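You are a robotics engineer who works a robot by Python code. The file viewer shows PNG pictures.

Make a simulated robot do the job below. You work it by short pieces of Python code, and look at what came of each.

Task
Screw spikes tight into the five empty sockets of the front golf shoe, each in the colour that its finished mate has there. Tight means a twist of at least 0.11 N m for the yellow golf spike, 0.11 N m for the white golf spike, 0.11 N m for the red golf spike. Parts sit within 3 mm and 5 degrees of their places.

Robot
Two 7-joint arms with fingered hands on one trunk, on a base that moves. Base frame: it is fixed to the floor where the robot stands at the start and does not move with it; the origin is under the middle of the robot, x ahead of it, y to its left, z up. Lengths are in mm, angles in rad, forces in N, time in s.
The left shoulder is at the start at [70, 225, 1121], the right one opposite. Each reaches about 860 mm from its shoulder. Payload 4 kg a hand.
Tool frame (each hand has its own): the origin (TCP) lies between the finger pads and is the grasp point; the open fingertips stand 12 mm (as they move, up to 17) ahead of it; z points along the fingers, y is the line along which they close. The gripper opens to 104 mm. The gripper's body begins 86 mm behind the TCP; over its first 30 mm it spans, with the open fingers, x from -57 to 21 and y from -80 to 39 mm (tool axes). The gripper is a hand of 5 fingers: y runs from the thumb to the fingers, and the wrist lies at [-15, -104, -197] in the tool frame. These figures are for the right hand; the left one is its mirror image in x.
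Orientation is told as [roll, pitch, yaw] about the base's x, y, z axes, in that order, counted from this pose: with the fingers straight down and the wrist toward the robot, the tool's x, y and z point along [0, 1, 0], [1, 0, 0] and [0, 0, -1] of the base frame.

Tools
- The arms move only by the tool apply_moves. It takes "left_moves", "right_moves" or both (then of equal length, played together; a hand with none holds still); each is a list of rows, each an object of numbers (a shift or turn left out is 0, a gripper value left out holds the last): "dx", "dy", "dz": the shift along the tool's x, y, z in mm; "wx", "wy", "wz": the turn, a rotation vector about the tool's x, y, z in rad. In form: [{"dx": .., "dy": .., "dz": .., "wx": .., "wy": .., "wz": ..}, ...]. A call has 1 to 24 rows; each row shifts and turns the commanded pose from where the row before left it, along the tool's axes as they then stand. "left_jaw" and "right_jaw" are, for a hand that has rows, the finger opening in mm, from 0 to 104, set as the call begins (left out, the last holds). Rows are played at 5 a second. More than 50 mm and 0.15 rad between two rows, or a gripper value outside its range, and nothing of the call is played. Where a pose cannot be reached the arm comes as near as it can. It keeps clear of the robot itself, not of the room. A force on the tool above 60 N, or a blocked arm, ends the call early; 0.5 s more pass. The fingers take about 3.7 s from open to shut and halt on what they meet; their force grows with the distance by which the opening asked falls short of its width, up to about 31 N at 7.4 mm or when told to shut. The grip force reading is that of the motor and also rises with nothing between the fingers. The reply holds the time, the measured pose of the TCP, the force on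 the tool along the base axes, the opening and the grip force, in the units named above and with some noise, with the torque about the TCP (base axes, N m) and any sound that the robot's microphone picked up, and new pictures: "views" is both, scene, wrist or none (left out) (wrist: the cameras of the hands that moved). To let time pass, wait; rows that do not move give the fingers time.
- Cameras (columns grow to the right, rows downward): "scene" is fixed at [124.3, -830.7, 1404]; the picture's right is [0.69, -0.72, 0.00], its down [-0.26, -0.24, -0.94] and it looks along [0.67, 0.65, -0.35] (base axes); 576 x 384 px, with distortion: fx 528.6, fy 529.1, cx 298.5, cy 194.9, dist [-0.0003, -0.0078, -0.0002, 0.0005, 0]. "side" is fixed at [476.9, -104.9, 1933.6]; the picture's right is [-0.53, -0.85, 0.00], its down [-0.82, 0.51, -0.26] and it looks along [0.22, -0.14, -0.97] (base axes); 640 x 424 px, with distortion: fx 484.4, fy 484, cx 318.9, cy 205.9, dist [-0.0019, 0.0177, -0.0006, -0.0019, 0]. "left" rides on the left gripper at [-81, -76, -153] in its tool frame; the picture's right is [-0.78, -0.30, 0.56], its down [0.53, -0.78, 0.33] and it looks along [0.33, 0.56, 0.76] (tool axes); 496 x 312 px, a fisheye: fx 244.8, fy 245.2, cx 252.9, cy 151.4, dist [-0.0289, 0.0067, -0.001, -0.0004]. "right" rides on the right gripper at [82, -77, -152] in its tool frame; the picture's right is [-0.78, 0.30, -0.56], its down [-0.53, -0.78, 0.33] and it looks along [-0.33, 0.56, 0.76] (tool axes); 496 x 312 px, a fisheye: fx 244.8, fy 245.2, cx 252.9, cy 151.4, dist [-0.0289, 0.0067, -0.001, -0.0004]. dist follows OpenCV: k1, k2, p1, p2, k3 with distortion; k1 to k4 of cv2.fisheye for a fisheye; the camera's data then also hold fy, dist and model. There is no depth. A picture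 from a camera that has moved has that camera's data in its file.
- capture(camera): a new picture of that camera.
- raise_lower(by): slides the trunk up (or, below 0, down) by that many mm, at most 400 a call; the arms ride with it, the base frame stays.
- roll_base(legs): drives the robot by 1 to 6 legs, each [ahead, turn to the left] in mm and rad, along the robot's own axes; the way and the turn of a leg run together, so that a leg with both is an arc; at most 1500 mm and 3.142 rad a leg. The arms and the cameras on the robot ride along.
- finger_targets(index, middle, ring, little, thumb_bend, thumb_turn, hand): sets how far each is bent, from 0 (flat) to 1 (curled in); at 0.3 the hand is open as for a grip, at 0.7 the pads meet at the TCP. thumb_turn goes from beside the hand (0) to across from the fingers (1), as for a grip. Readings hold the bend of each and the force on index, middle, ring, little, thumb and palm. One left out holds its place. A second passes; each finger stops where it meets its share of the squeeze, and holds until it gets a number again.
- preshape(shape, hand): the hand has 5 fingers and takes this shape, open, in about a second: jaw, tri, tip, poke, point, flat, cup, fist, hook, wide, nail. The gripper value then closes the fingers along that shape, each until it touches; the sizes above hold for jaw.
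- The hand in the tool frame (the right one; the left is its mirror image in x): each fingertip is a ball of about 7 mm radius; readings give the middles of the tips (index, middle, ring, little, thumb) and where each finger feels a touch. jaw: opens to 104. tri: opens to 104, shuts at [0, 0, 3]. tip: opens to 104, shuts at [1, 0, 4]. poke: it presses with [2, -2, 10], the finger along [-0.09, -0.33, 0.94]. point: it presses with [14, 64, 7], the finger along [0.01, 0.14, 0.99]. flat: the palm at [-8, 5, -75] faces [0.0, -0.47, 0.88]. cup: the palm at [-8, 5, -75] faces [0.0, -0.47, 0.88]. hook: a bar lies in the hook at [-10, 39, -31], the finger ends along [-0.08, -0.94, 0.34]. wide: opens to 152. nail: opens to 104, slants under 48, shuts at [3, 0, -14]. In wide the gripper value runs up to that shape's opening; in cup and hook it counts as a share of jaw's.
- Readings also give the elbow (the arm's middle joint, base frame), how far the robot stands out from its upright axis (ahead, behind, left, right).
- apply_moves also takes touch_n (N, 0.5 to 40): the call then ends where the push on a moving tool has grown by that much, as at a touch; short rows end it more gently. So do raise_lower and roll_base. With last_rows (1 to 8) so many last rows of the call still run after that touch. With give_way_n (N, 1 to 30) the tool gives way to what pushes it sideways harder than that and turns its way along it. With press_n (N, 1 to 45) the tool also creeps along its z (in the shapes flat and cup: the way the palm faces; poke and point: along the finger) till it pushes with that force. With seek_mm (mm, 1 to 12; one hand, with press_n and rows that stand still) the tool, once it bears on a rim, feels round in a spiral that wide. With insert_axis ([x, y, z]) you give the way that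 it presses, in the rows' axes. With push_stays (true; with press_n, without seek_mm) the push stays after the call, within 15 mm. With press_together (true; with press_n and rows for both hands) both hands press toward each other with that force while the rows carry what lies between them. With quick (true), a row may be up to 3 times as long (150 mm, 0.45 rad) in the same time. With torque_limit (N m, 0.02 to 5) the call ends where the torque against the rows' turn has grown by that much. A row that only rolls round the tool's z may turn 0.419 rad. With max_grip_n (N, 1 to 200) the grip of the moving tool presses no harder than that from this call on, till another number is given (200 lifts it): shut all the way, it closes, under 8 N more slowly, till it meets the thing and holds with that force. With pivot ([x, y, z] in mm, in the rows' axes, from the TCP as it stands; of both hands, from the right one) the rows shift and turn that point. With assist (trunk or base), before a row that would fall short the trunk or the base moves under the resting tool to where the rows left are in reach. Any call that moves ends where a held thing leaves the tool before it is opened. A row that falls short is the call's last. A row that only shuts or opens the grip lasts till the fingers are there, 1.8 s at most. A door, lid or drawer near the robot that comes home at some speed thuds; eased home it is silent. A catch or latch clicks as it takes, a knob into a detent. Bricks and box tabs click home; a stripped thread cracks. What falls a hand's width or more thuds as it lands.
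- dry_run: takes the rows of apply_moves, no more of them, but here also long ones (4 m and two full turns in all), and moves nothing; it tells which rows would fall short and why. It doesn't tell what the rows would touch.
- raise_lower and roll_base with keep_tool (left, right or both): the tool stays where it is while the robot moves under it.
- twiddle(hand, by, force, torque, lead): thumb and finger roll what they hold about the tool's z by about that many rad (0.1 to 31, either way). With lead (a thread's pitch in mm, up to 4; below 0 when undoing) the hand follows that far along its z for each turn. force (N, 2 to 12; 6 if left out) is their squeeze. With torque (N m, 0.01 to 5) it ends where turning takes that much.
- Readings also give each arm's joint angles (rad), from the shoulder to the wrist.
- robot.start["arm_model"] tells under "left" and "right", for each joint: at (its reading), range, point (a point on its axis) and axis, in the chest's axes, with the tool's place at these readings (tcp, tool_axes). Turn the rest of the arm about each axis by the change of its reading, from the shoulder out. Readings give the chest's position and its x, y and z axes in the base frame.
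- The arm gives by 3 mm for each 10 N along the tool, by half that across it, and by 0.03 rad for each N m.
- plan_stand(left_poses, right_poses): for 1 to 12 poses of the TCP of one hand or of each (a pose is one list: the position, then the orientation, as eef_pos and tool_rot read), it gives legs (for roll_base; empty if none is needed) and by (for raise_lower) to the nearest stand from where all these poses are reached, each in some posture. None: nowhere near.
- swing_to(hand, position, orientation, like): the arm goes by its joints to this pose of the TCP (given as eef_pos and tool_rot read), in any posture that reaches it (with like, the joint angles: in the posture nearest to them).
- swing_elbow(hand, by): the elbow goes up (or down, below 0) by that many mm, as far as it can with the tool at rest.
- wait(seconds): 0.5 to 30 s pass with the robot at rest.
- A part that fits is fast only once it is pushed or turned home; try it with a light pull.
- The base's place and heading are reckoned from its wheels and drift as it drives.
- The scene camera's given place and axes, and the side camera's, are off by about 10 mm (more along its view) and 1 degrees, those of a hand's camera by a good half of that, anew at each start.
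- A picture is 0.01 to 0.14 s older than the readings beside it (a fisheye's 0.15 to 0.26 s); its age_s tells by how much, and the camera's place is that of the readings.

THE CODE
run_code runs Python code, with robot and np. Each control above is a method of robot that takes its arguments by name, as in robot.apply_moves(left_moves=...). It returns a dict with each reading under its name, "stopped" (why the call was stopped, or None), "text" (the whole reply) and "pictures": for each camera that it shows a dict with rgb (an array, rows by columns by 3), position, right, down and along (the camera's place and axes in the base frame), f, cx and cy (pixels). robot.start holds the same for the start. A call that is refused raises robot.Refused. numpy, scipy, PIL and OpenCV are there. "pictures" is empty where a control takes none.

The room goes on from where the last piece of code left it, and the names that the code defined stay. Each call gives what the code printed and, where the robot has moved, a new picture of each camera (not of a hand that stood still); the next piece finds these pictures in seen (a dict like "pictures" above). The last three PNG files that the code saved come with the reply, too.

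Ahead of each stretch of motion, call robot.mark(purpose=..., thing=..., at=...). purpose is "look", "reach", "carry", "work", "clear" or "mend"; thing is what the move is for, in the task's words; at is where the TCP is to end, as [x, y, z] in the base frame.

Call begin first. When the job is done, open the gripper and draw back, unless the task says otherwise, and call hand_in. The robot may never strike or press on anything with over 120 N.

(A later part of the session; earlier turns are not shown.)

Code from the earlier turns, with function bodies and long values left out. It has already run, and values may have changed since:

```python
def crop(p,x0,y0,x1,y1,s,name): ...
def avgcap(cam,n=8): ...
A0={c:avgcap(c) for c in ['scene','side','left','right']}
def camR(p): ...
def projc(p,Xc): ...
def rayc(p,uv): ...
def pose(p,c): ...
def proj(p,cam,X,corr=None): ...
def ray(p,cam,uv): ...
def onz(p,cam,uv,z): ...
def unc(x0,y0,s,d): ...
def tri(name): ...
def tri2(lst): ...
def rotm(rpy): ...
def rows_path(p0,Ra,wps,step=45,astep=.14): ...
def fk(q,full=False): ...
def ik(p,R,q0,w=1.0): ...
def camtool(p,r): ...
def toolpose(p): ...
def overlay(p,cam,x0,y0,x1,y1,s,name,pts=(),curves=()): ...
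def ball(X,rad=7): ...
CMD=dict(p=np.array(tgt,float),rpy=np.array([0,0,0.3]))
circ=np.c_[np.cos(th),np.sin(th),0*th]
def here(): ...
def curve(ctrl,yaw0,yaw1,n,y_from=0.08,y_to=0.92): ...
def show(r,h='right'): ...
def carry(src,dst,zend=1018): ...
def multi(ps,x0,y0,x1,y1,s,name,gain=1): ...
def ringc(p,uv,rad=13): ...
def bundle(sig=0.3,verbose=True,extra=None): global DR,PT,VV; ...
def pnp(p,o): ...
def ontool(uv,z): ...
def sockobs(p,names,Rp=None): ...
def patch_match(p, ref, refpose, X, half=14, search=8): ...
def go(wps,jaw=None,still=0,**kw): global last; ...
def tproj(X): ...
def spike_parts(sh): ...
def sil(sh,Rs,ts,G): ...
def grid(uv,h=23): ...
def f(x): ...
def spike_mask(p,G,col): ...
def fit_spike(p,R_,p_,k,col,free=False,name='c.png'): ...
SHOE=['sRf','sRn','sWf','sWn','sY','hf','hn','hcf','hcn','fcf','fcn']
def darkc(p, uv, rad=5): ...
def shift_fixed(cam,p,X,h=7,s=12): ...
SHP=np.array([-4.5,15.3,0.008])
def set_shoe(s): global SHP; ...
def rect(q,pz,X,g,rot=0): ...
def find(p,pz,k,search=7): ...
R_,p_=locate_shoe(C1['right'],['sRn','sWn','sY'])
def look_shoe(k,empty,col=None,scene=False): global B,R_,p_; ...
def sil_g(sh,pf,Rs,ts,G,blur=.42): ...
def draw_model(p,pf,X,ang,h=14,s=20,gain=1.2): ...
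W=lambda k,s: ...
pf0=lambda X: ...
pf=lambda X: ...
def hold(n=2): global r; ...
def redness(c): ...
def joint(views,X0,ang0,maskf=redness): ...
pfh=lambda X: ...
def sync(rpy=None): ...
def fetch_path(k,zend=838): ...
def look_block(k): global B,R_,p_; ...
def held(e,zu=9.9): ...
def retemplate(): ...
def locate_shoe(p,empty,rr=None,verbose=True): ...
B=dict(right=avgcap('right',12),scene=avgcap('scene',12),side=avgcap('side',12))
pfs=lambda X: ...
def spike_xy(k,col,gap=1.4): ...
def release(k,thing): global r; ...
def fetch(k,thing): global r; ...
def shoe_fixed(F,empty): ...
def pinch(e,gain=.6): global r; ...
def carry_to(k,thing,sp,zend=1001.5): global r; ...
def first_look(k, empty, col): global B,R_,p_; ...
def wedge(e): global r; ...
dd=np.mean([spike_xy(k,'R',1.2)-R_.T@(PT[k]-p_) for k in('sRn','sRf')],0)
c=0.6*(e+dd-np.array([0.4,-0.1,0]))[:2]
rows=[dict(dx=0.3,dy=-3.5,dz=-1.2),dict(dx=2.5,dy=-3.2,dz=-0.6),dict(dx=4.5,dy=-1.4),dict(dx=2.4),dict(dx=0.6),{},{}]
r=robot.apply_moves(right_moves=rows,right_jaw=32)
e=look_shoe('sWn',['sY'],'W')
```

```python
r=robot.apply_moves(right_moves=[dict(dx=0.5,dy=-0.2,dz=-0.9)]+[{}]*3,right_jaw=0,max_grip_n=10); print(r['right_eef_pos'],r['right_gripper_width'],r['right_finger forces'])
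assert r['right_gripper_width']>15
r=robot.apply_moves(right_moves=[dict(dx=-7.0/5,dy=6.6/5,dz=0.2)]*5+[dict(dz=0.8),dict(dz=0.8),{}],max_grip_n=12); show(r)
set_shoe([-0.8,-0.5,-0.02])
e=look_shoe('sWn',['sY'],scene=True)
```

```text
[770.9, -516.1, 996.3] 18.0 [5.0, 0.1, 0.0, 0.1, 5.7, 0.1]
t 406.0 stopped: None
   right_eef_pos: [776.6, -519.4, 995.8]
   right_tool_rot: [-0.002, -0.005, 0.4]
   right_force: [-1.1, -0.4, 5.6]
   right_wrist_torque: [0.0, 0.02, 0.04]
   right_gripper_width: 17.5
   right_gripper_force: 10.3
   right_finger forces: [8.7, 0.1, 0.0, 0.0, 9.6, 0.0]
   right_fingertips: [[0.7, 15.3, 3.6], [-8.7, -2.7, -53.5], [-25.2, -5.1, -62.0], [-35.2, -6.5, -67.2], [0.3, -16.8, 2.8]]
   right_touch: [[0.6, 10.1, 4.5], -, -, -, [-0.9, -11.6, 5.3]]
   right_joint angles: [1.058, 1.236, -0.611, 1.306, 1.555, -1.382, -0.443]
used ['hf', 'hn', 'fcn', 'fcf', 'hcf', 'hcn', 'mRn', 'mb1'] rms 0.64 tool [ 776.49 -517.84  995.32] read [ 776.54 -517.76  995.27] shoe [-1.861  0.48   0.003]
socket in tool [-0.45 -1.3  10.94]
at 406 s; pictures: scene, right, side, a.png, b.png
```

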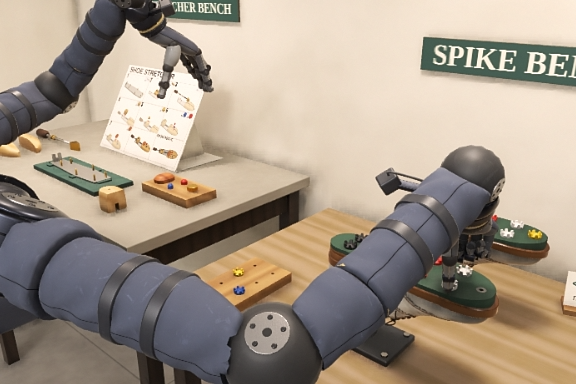

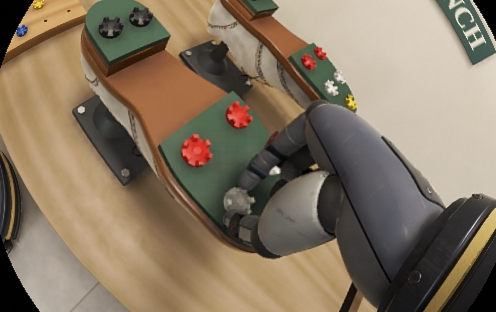

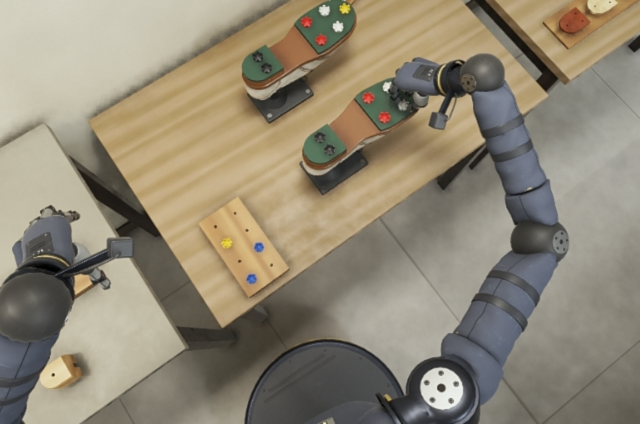

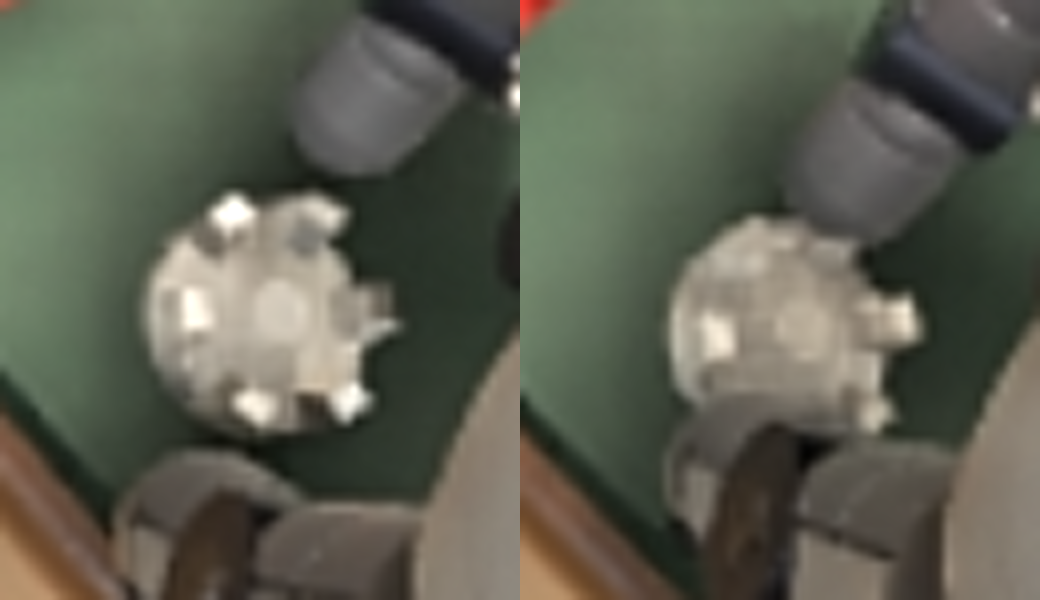

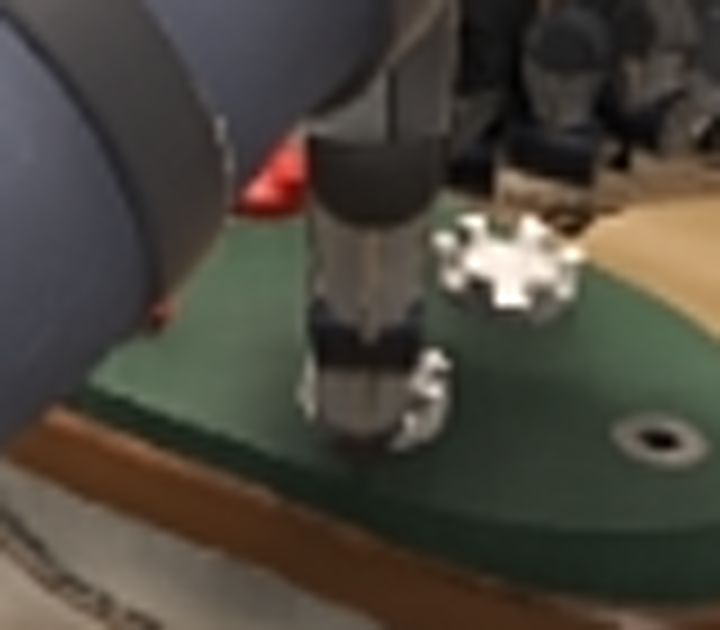

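```python
robot.mark(purpose='work',thing='white golf spike',at=[float(PT['sWn'][0]),float(PT['sWn'][1]),994.8])
r=robot.apply_moves(right_moves=[{}]+[dict(wz=0.05)]*10+[{}],press_n=8,torque_limit=0.14); show(r)
t=hold(2)
e=look_shoe('sWn',['sY'],scene=True)
```

```text
t 409.5 stopped: None
   right_eef_pos: [778.0, -518.7, 996.6]
   right_tool_rot: [0.0, -0.005, -0.098]
   right_force: [-1.4, 0.2, 8.3]
   right_wrist_torque: [-0.03, 0.02, 0.16]
   right_gripper_width: 15.6
   right_gripper_force: 12.2
   right_finger forces: [11.7, 0.1, 0.0, 0.0, 13.2, 0.1]
   right_fingertips: [[0.3, 13.8, 4.2], [-8.5, -2.4, -59.8], [-24.7, -2.8, -65.0], [-37.5, -5.5, -70.3], [-1.1, -17.4, 3.2]]
   right_touch: [[0.0, 10.1, 5.0], -, -, -, [-0.8, -12.1, 4.7]]
   right_joint angles: [1.012, 1.299, -0.644, 1.524, 1.262, -1.307, 0.213]
twist [0.16, 0.15, 0.14] force [-1.38, 0.16, 8.52] ['right_touch: [[1.0, 9.2, 4.9], -, -, -, [0.7, -12.0, 4.7]]']
used ['hf', 'hn', 'hcn', 'mRn', 'mb1', 'mb2'] rms 0.69 tool [ 777.24 -518.03  995.79] read [ 778.06 -518.84  996.07] shoe [-1.452  0.678 -0.012]
socket in tool [-0.3  -2.13 11.4 ]
at 411 s; pictures: scene, right, side, a.png, b.png
```

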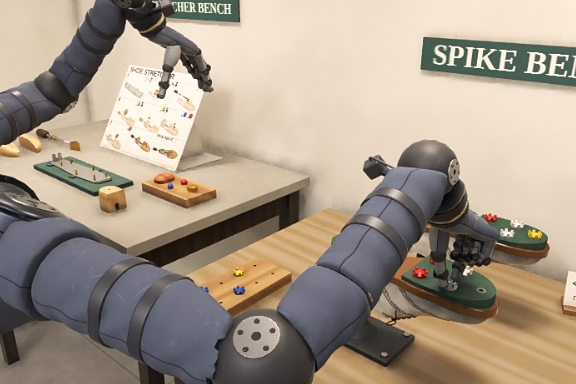

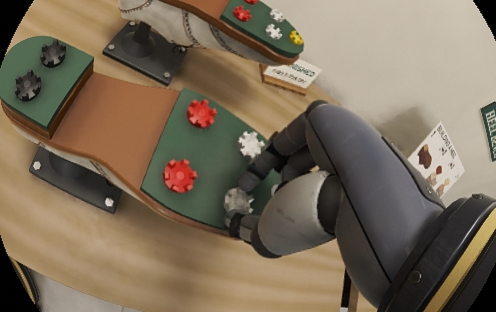

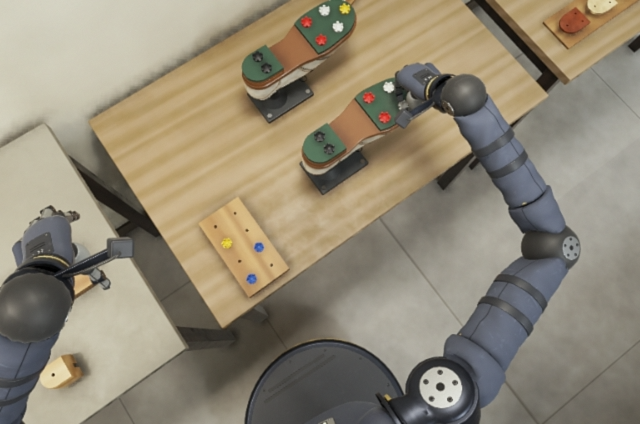

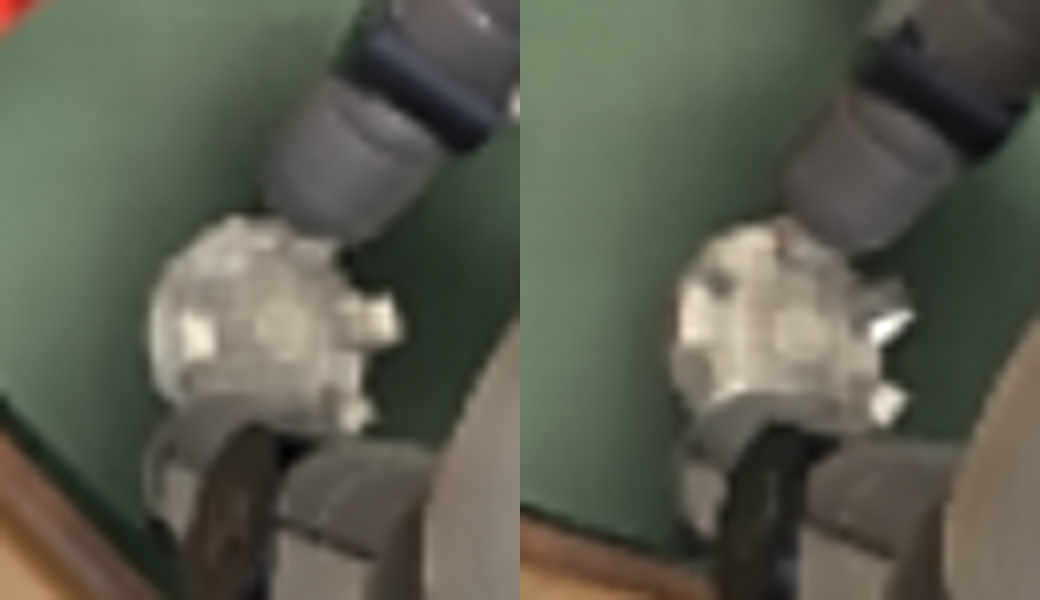

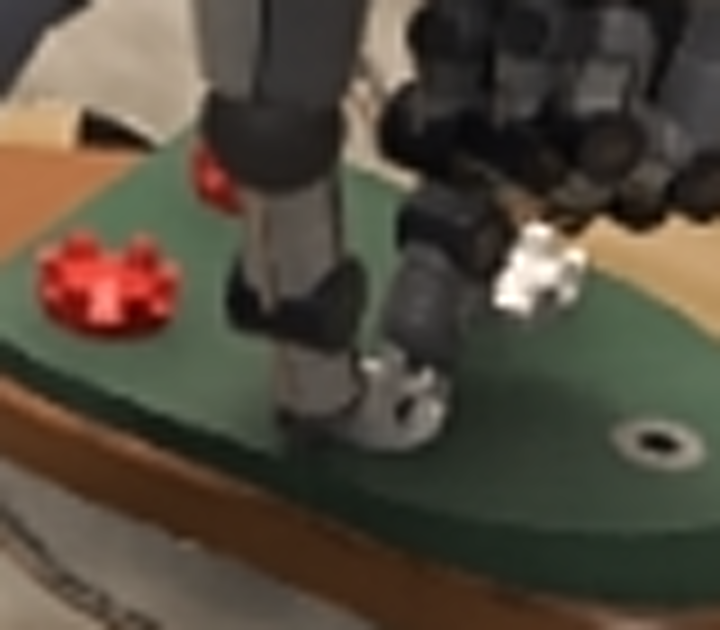

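```python
release('sWn','white golf spike')
e=look_shoe('sWn',['sY']);V4=(B['right'],R_.copy(),p_.copy(),SHP.copy())
fetch('Y','yellow golf spike')
e=look_block('Y')
F={c:avgcap(c) for c in('scene','side')}
res=shoe_fixed(F,['sY'])
crop(F['scene'],320,220,520,330,6,'b.png')
crop(V4[0],130,80,290,240,7,'c.png')
```

```text
t 412.2 stopped: None
   right_eef_pos: [780.0, -518.7, 1014.5]
   right_tool_rot: [-0.001, 0.0, -0.098]
   right_force: [0.2, 0.0, -0.6]
   right_wrist_torque: [-0.01, 0.0, -0.01]
   right_gripper_width: 31.9
   right_gripper_force: 0.0
   right_finger forces: [0.0, 0.0, 0.1, 0.0, 0.0, 0.1]
   right_fingertips: [[1.6, 22.2, 3.2], [-7.4, -4.1, -47.5], [-25.3, -7.0, -55.9], [-36.4, -8.4, -61.4], [-0.2, -25.6, 3.3]]
   right_joint angles: [1.068, 1.274, -0.634, 1.508, 1.248, -1.375, 0.202]
used ['hn', 'hcf', 'hcn', 'mRn', 'mb1', 'mb2'] rms 0.77 tool [ 779.04 -518.77 1013.52] read [ 779.68 -518.16 1013.79] shoe [-0.586  0.451 -0.005]
socket in tool [-0.02 -2.7  29.15]
every row is in reach
t 416.9 stopped: None
   right_eef_pos: [757.9, -50.4, 838.3]
   right_tool_rot: [0.001, 0.001, 0.576]
   right_force: [0.3, 0.1, 0.5]
   right_mean force: [-0.13, -0.01, 0.11]
   right_wrist_torque: [-0.01, 0.04, -0.02]
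   right_gripper_width: 31.8
   right_gripper_force: 0.2
   right_finger forces: [0.0, 0.0, 0.1, 0.1, 0.0, 0.0]
   right_fingertips: [[1.6, 22.2, 3.2], [-7.4, -4.1, -47.5], [-25.3, -7.0, -55.9], [-36.4, -8.4, -61.4], [-0.2, -25.6, 3.3]]
   right_joint angles: [0.955, 0.55, -1.07, 1.873, 0.773, -1.283, 0.548]
used ['Y', 'B1'] rms 0.31 tool [757.73 -50.71 838.64] read [757.51 -51.41 838.4 ] spike in tool [1.07 0.08 9.91]
side 5 [-1.183 -0.45  -0.008] res 0.07 ref [0. 0.]
scene 3 [-1.191 -0.484 -0.008] res 0.05 ref [0. 0.]
at 417 s; pictures: scene, right, side, a.png, b.png, c.png
```

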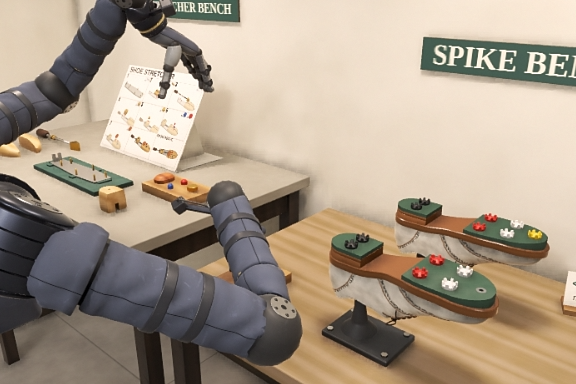

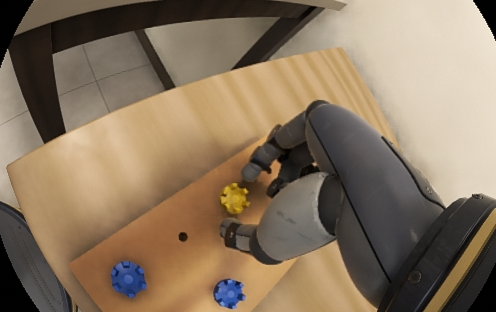

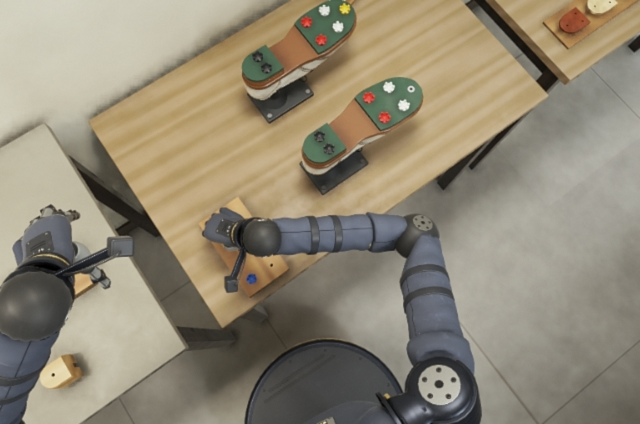

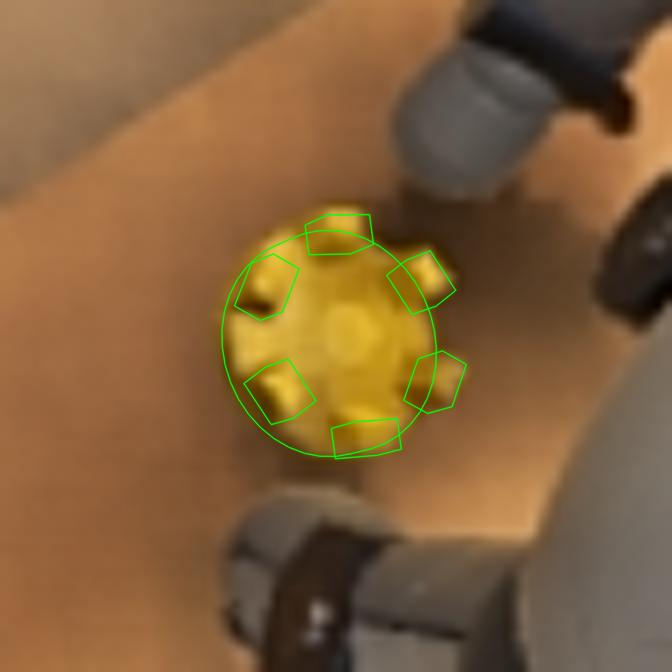

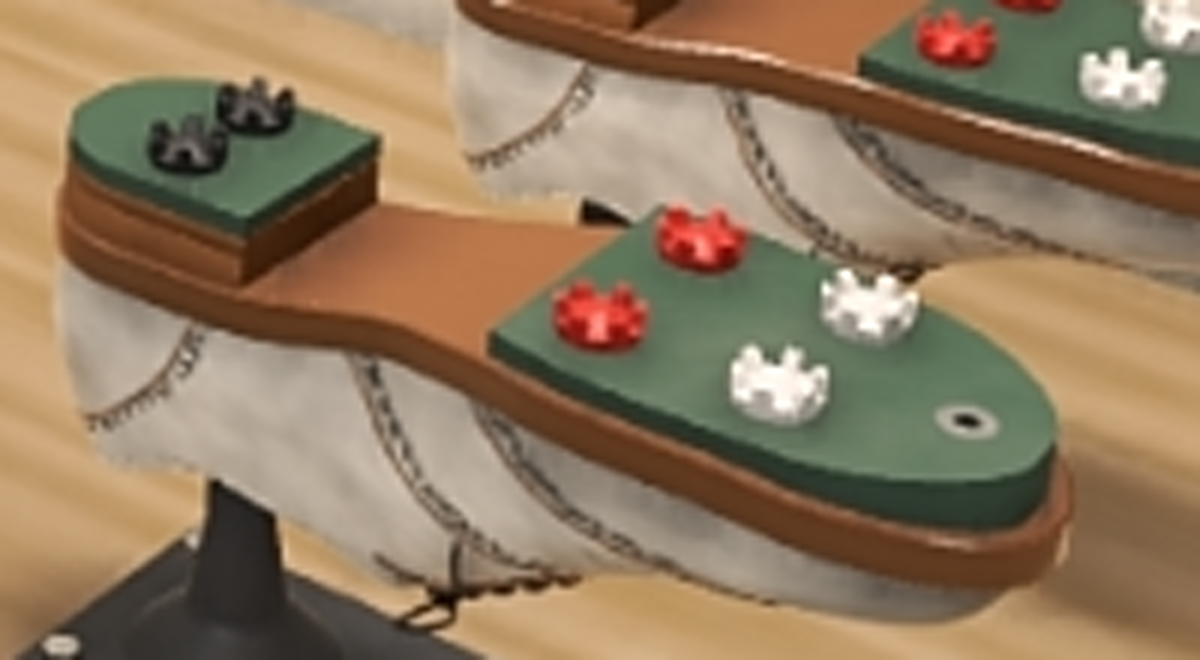

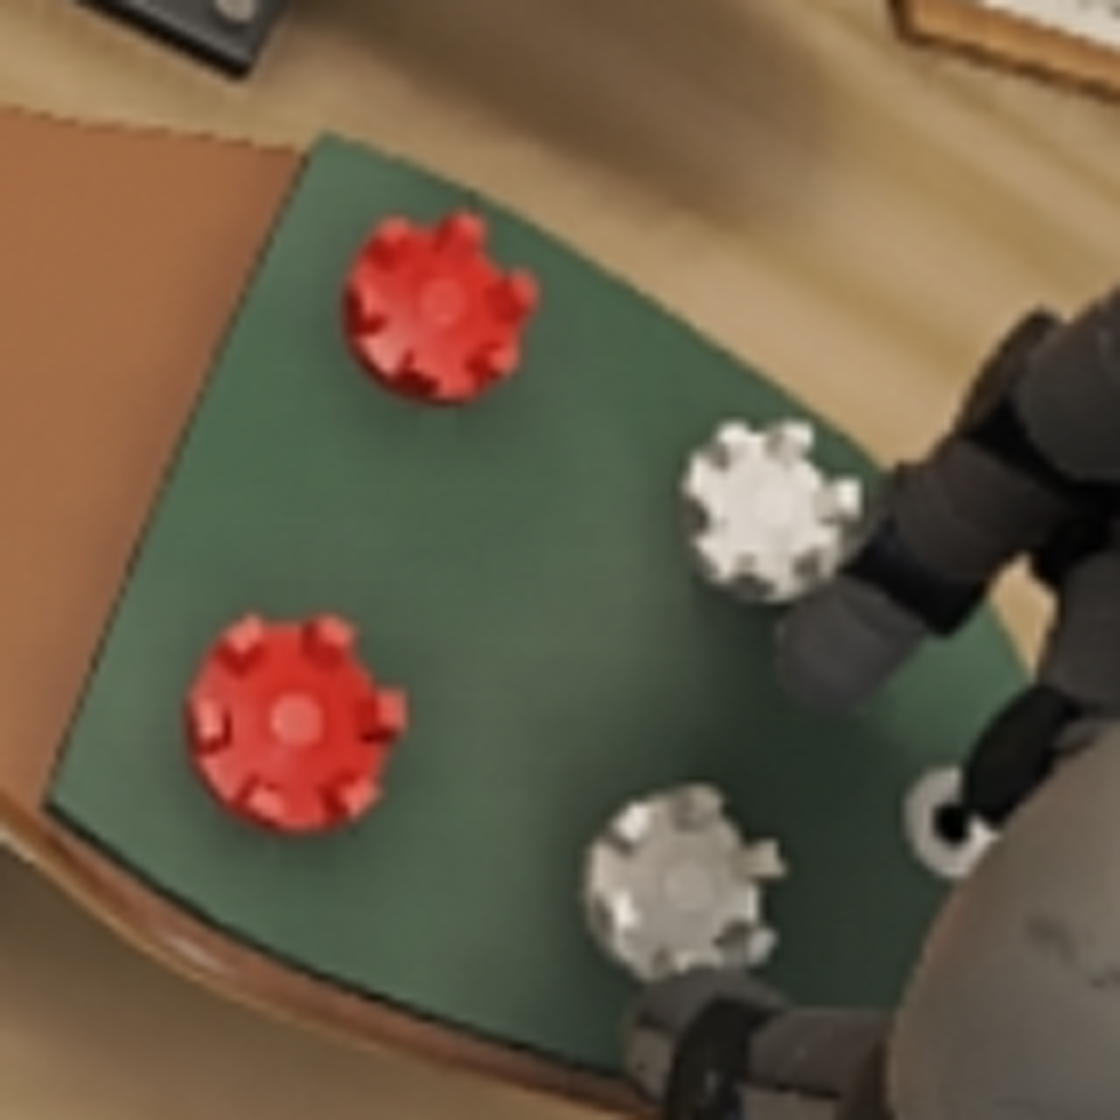

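```python
set_shoe((res['side']+res['scene'])/2)
pinch([1.0,0.6,9.4])
e=look_block('Y');print(CMD)
assert 15<r['right_gripper_width']<23 and r['right_finger forces'][0]>2.5
YS=0.3
carry_to('sY','yellow golf spike',(0.3,-0.2),zend=1002)
e=first_look('sY',[],'Y');held(e,9.7)
dd=np.mean([spike_xy(k,'R',1.2)-R_.T@(PT[k]-p_) for k in('sRn','sRf')],0);print(dd)
```

```text
[757.8, -50.2, 835.8] [0.0, 0.1, 0.0, 0.1, 0.1, 0.0]
t 419.7 stopped: None
   right_eef_pos: [757.7, -50.2, 835.8]
   right_tool_rot: [0.001, 0.001, 0.576]
   right_force: [0.1, -0.1, 0.5]
   right_mean force: [0.12, -0.05, 0.16]
   right_wrist_torque: [-0.03, -0.01, 0.02]
   right_gripper_width: 18.0
   right_gripper_force: 4.2
   right_finger forces: [4.1, 0.1, 0.0, 0.0, 4.2, 0.1]
   right_fingertips: [[-0.2, 16.7, 4.4], [-8.1, -2.2, -56.9], [-25.1, -5.7, -64.6], [-36.0, -6.0, -70.0], [0.8, -17.0, 3.4]]
   right_touch: [[0.6, 11.6, 3.4], -, -, -, [-0.5, -10.5, 2.7]]
   right_joint angles: [0.948, 0.548, -1.075, 1.869, 0.764, -1.276, 0.55]
used ['Y', 'B1'] rms 0.34 tool [757.4  -50.01 835.2 ] read [758.14 -50.35 835.05] spike in tool [ 0.3  -0.03  6.47]
{'p': array([757.36433068, -49.02093574, 833.2       ]), 'rpy': array([0.  , 0.  , 0.58])}
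every row is in reach 24
t 424.8 stopped: None
   right_eef_pos: [798.1, -559.8, 1000.8]
   right_tool_rot: [0.003, -0.004, 0.296]
   right_force: [-0.2, 1.0, 0.3]
   right_wrist_torque: [0.01, -0.01, -0.04]
   right_gripper_width: 18.0
   right_gripper_force: 4.3
   right_finger forces: [3.8, 0.0, 0.0, 0.1, 3.8, 0.0]
   right_fingertips: [[-0.3, 15.5, 5.2], [-8.1, -2.2, -56.9], [-25.0, -4.1, -63.7], [-36.5, -5.7, -68.2], [0.3, -18.0, 3.8]]
   right_touch: [[1.5, 10.7, 3.7], -, -, -, [1.9, -12.5, 3.2]]
   right_joint angles: [1.164, 1.147, -0.607, 1.096, 1.438, -1.428, -0.482]
cmd [ 800.62076006 -558.34758633 1002.        ]
used ['mRn', 'mb1'] tool [ 798.84 -558.76 1001.52] read [ 798.87 -559.3  1000.8 ] socket in tool [ 0.51  1.96 17.13]
spike axis in tool [91.6   1.87 17.4 ] legs to shoe 59.7
spike axis in tool [78.26 55.57 17.67] legs to shoe 5.9
[-0.97848325 -0.94573761 -0.00812154]
at 425 s; pictures: scene, right, side, a.png, b.png, c.png
```

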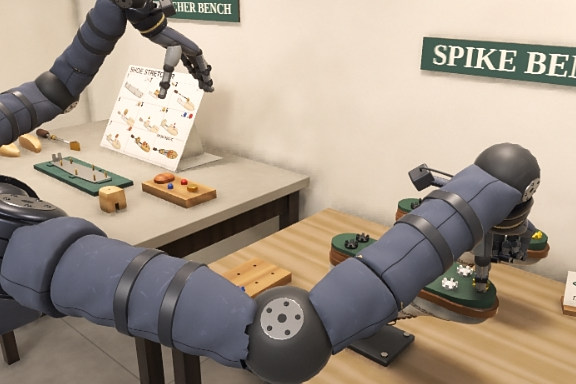

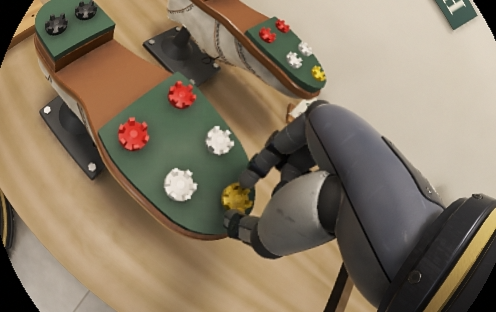

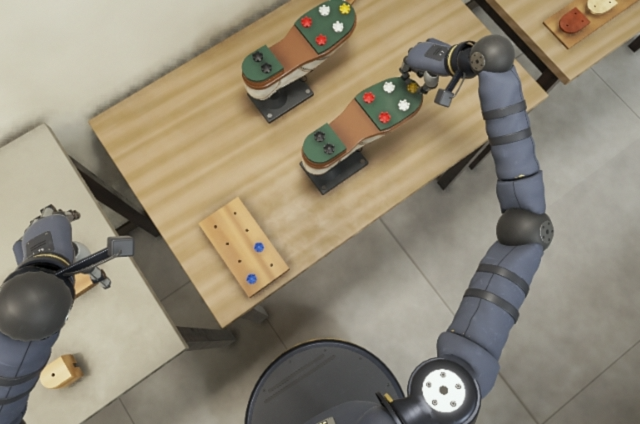

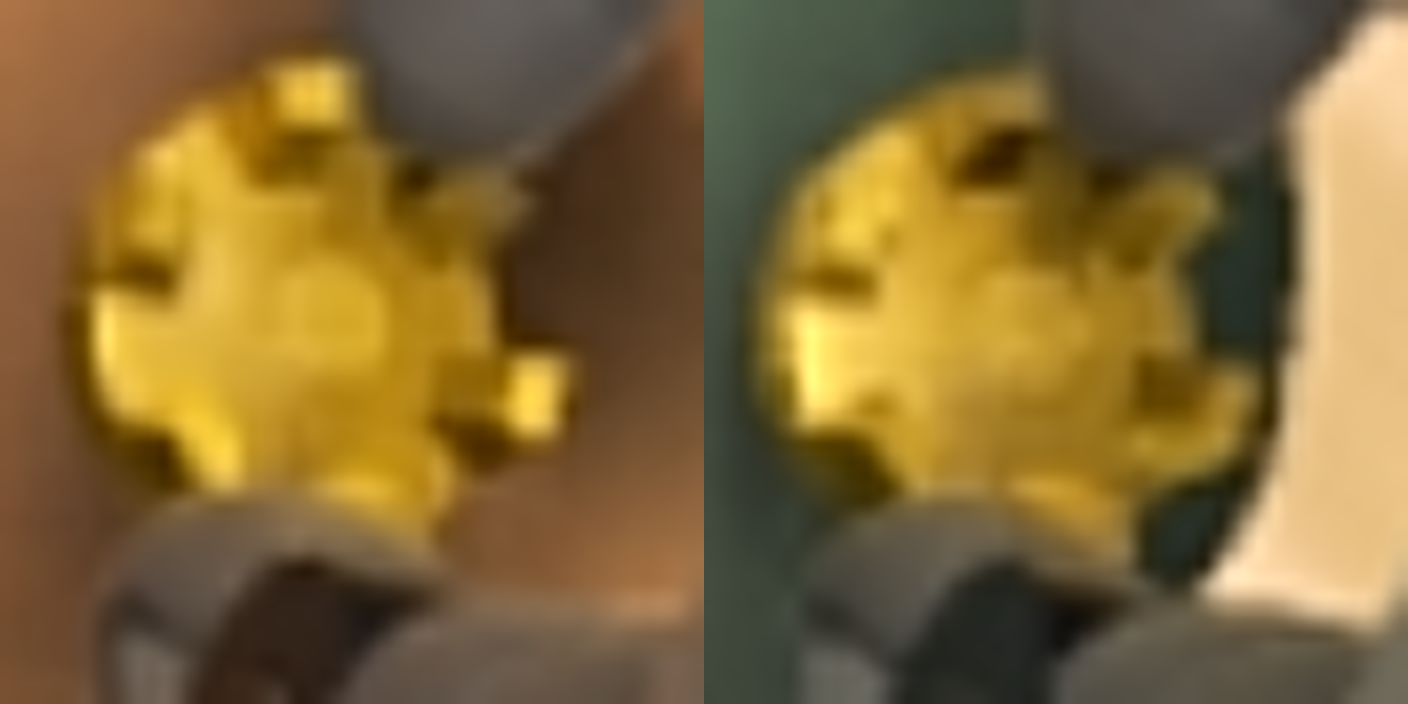

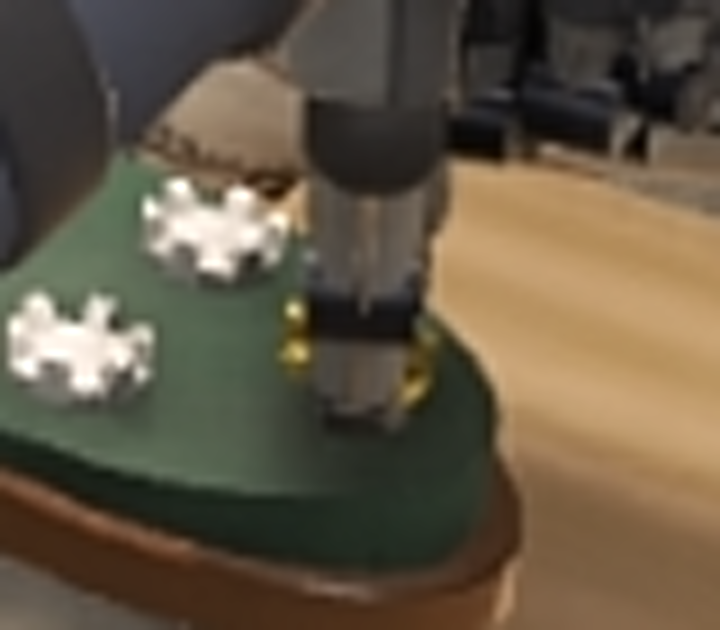

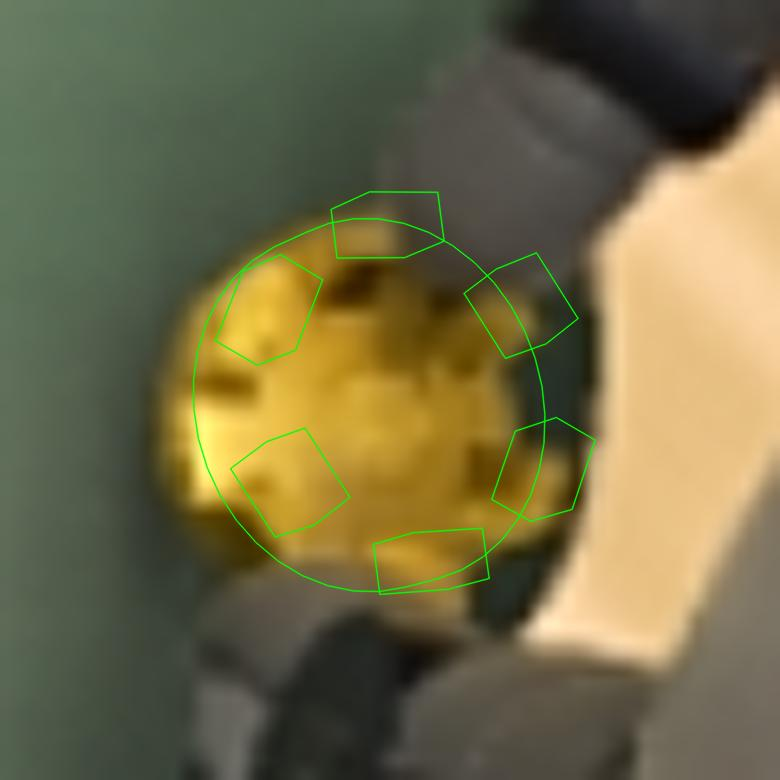

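```python
r=robot.wait(seconds=0.5);print(r['right_eef_pos'])
e=first_look('sY',[],'Y')
pf=lambda X:tproj((X-p_)@R_)
overlay(B['right'],'right',110,70,270,230,7,'a.png',curves=[pf(PT[k]+[0,0,6.8]+3*circ) for k in SHOE[:4]]+[pf(np.r_[PT['sY'][:2],p_[2]-4.3]+3*circ)],pts=[pf(PT[k]) for k in('fcn','fcf')])
Sd=avgcap('side',10);u,v=proj(A0['side'],'side',PT['sY'])[0].round().astype(int)
overlay(Sd,'side',u-32,v-12,u+14,v+26,20,'b.png',curves=[proj(A0['side'],'side',PT[k]+[0,0,z]+11*circ) for k,z in(('sY',10.5),('sWf',4.3),('sWn',4.3))])
print(ontool(unc(218,178,16,{0:(326,318)})[0],4.3))
```

```text
[798.2, -559.7, 1000.7]
used ['mRn', 'mb1'] tool [ 798.72 -558.98 1000.73] read [ 798.94 -559.2  1000.68] socket in tool [ 0.68  2.16 16.34]
[[1.28939006 0.17331617 4.3       ]]
at 425 s; pictures: scene, side, a.png, b.png
```

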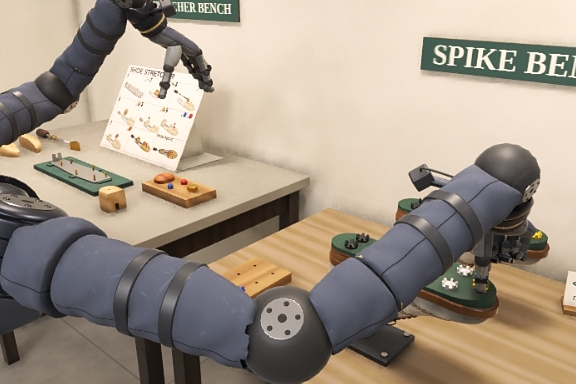

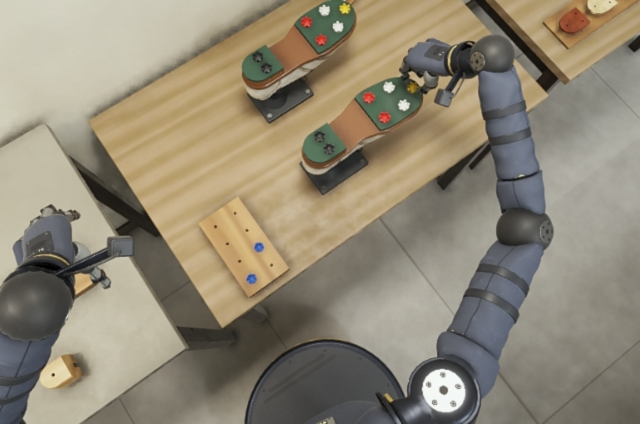

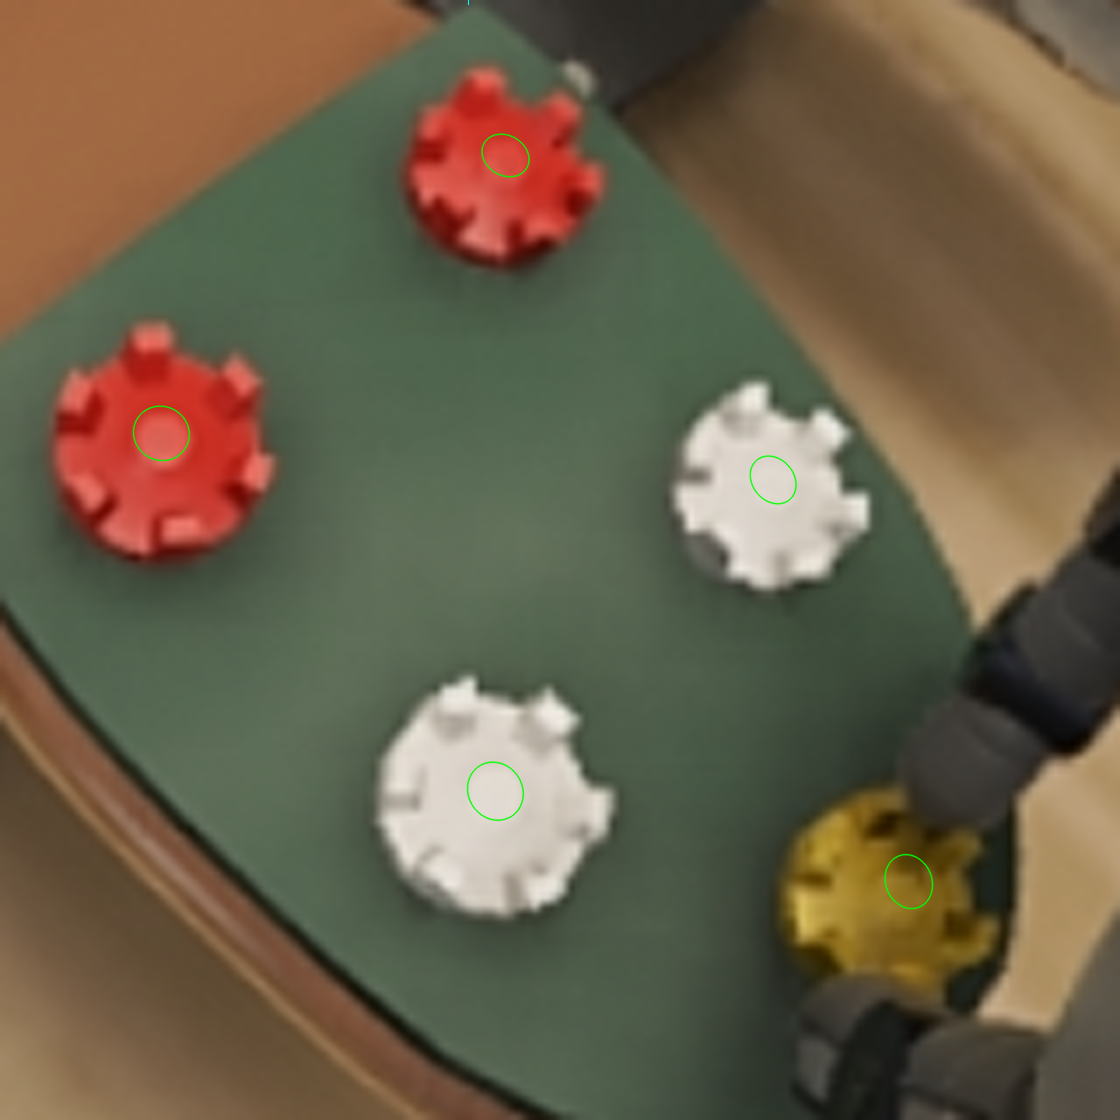

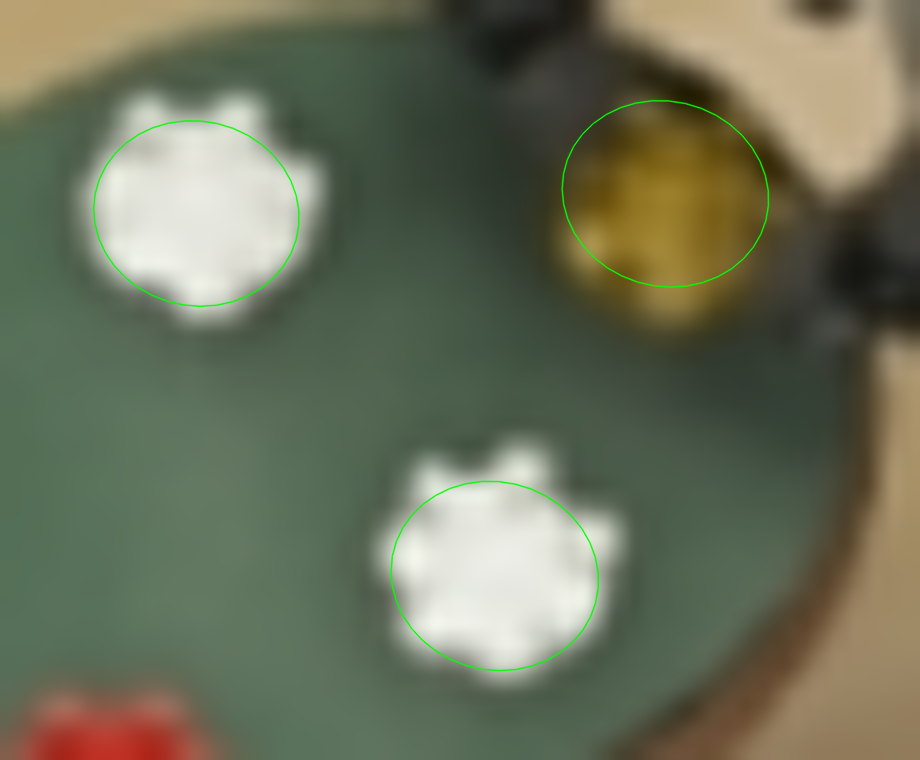

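```python
r=robot.apply_moves(right_moves=[dict(dx=-1.0,dy=1.6),{}]+[dict(dz=0.6)]*8,touch_n=2.2); show(r)
e=look_shoe('sY',[],scene=True);held(e,9.5)
```

```text
t 428.2 stopped: None
   right_eef_pos: [801.4, -559.6, 998.3]
   right_tool_rot: [0.003, -0.002, 0.296]
   right_force: [0.9, -1.9, -0.2]
   right_wrist_torque: [-0.01, -0.01, 0.0]
   right_gripper_width: 17.5
   right_gripper_force: 4.9
   right_finger forces: [4.1, 0.1, 0.0, 0.0, 3.7, 0.0]
   right_fingertips: [[-0.3, 15.5, 5.2], [-8.1, -2.2, -56.9], [-25.0, -4.1, -63.7], [-36.5, -5.7, -68.2], [0.3, -18.0, 3.8]]
   right_touch: [[0.8, 11.0, 3.8], -, -, -, [-0.3, -11.5, 4.0]]
   right_joint angles: [1.161, 1.141, -0.607, 1.089, 1.435, -1.421, -0.485]
used ['hn', 'fcn', 'fcf', 'hcf', 'hcn', 'mRn', 'mb1'] rms 0.73 tool [ 800.64 -559.38  997.81] read [ 800.71 -559.49  997.55] shoe [-1.328  0.21  -0.008]
socket in tool [ 2.34  0.5  13.41]
at 428 s; pictures: scene, right, side, a.png, b.png, c.png
```

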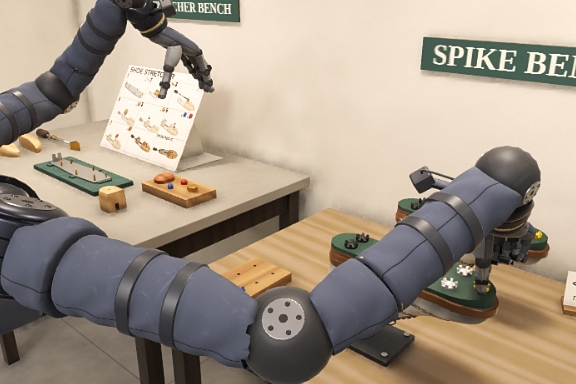

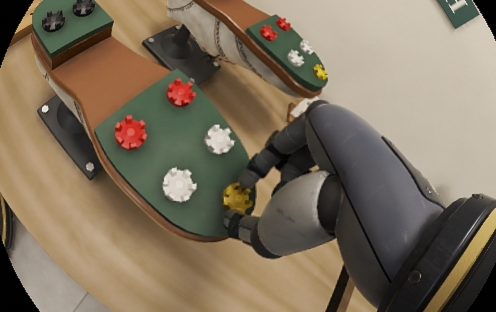

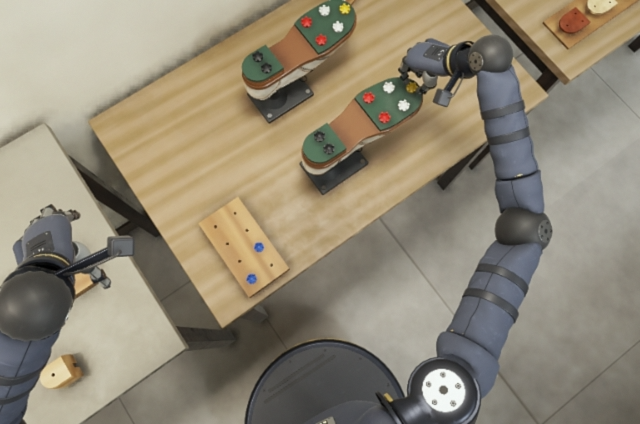

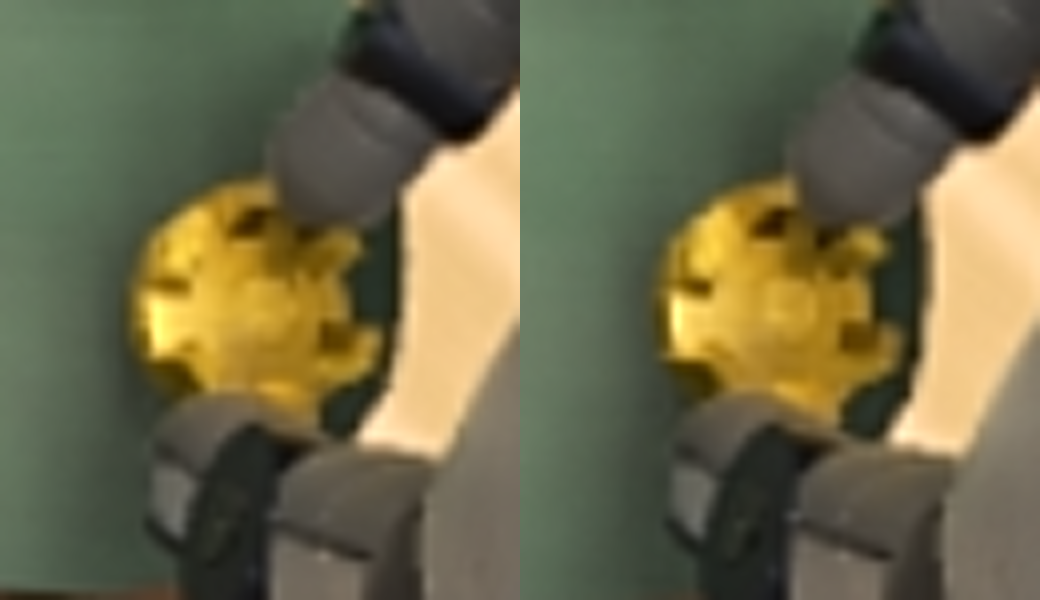

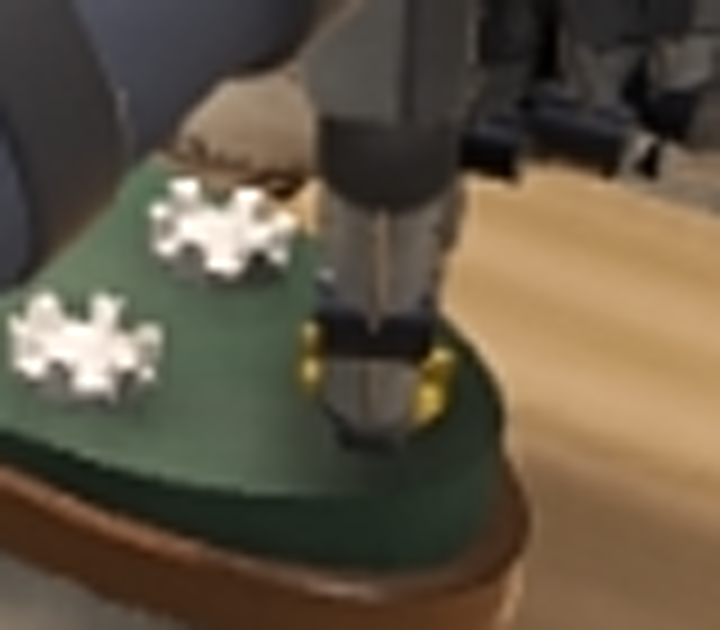

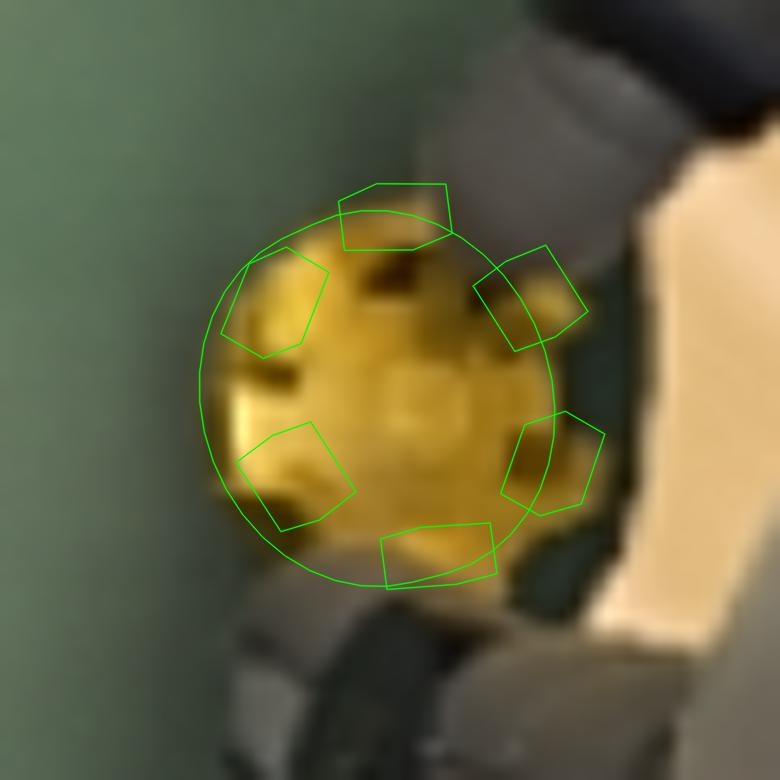

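```python
robot.mark(purpose='work',thing='yellow golf spike',at=[float(PT['sY'][0]),float(PT['sY'][1]),994.8])
r=robot.apply_moves(right_moves=[dict(dx=0.4,dz=0.6),dict(dx=0.3,dz=0.5)]); print(r['right_eef_pos'],r['right_force'])
r=robot.twiddle(hand='right',by=10,force=4,lead=0.7); show(r)
e=look_shoe('sY',[],'Y',scene=True)
```

```text
[799.7, -560.1, 997.6] [0.9, -1.5, 1.3]
t 460.9 stopped: None
   right_eef_pos: [799.6, -558.6, 995.2]
   right_tool_rot: [0.003, -0.001, 0.295]
   right_force: [0.5, -0.3, 0.4]
   right_wrist_torque: [-0.01, -0.01, -0.02]
   right_gripper_width: 22.6
   right_gripper_force: 0.0
   right_finger forces: [0.0, 0.0, 0.0, 0.0, 0.0, 0.1]
   right_fingertips: [[8.9, 17.5, 3.7], [-7.8, -2.1, -49.1], [-25.2, -6.4, -58.5], [-36.7, -8.5, -63.3], [-9.1, -19.5, 3.4]]
   right_joint angles: [1.15, 1.145, -0.606, 1.1, 1.44, -1.415, -0.482]
   fingers rolled: 9.966
   strokes: 16
used ['fcf', 'hcf', 'mRn', 'mb1'] rms 1.16 tool [ 799.69 -558.24  995.69] read [ 799.97 -558.47  994.66] shoe [-4.186  9.64  -0.06 ]
socket in tool [12.36 -3.29 11.33]
sY gap 5.55 leg angle 35.2 tilt [ 0. -0.] xy [-0.17 -0.37] cost 23.0
at 461 s; pictures: scene, right, side, a.png, b.png, c.png
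```

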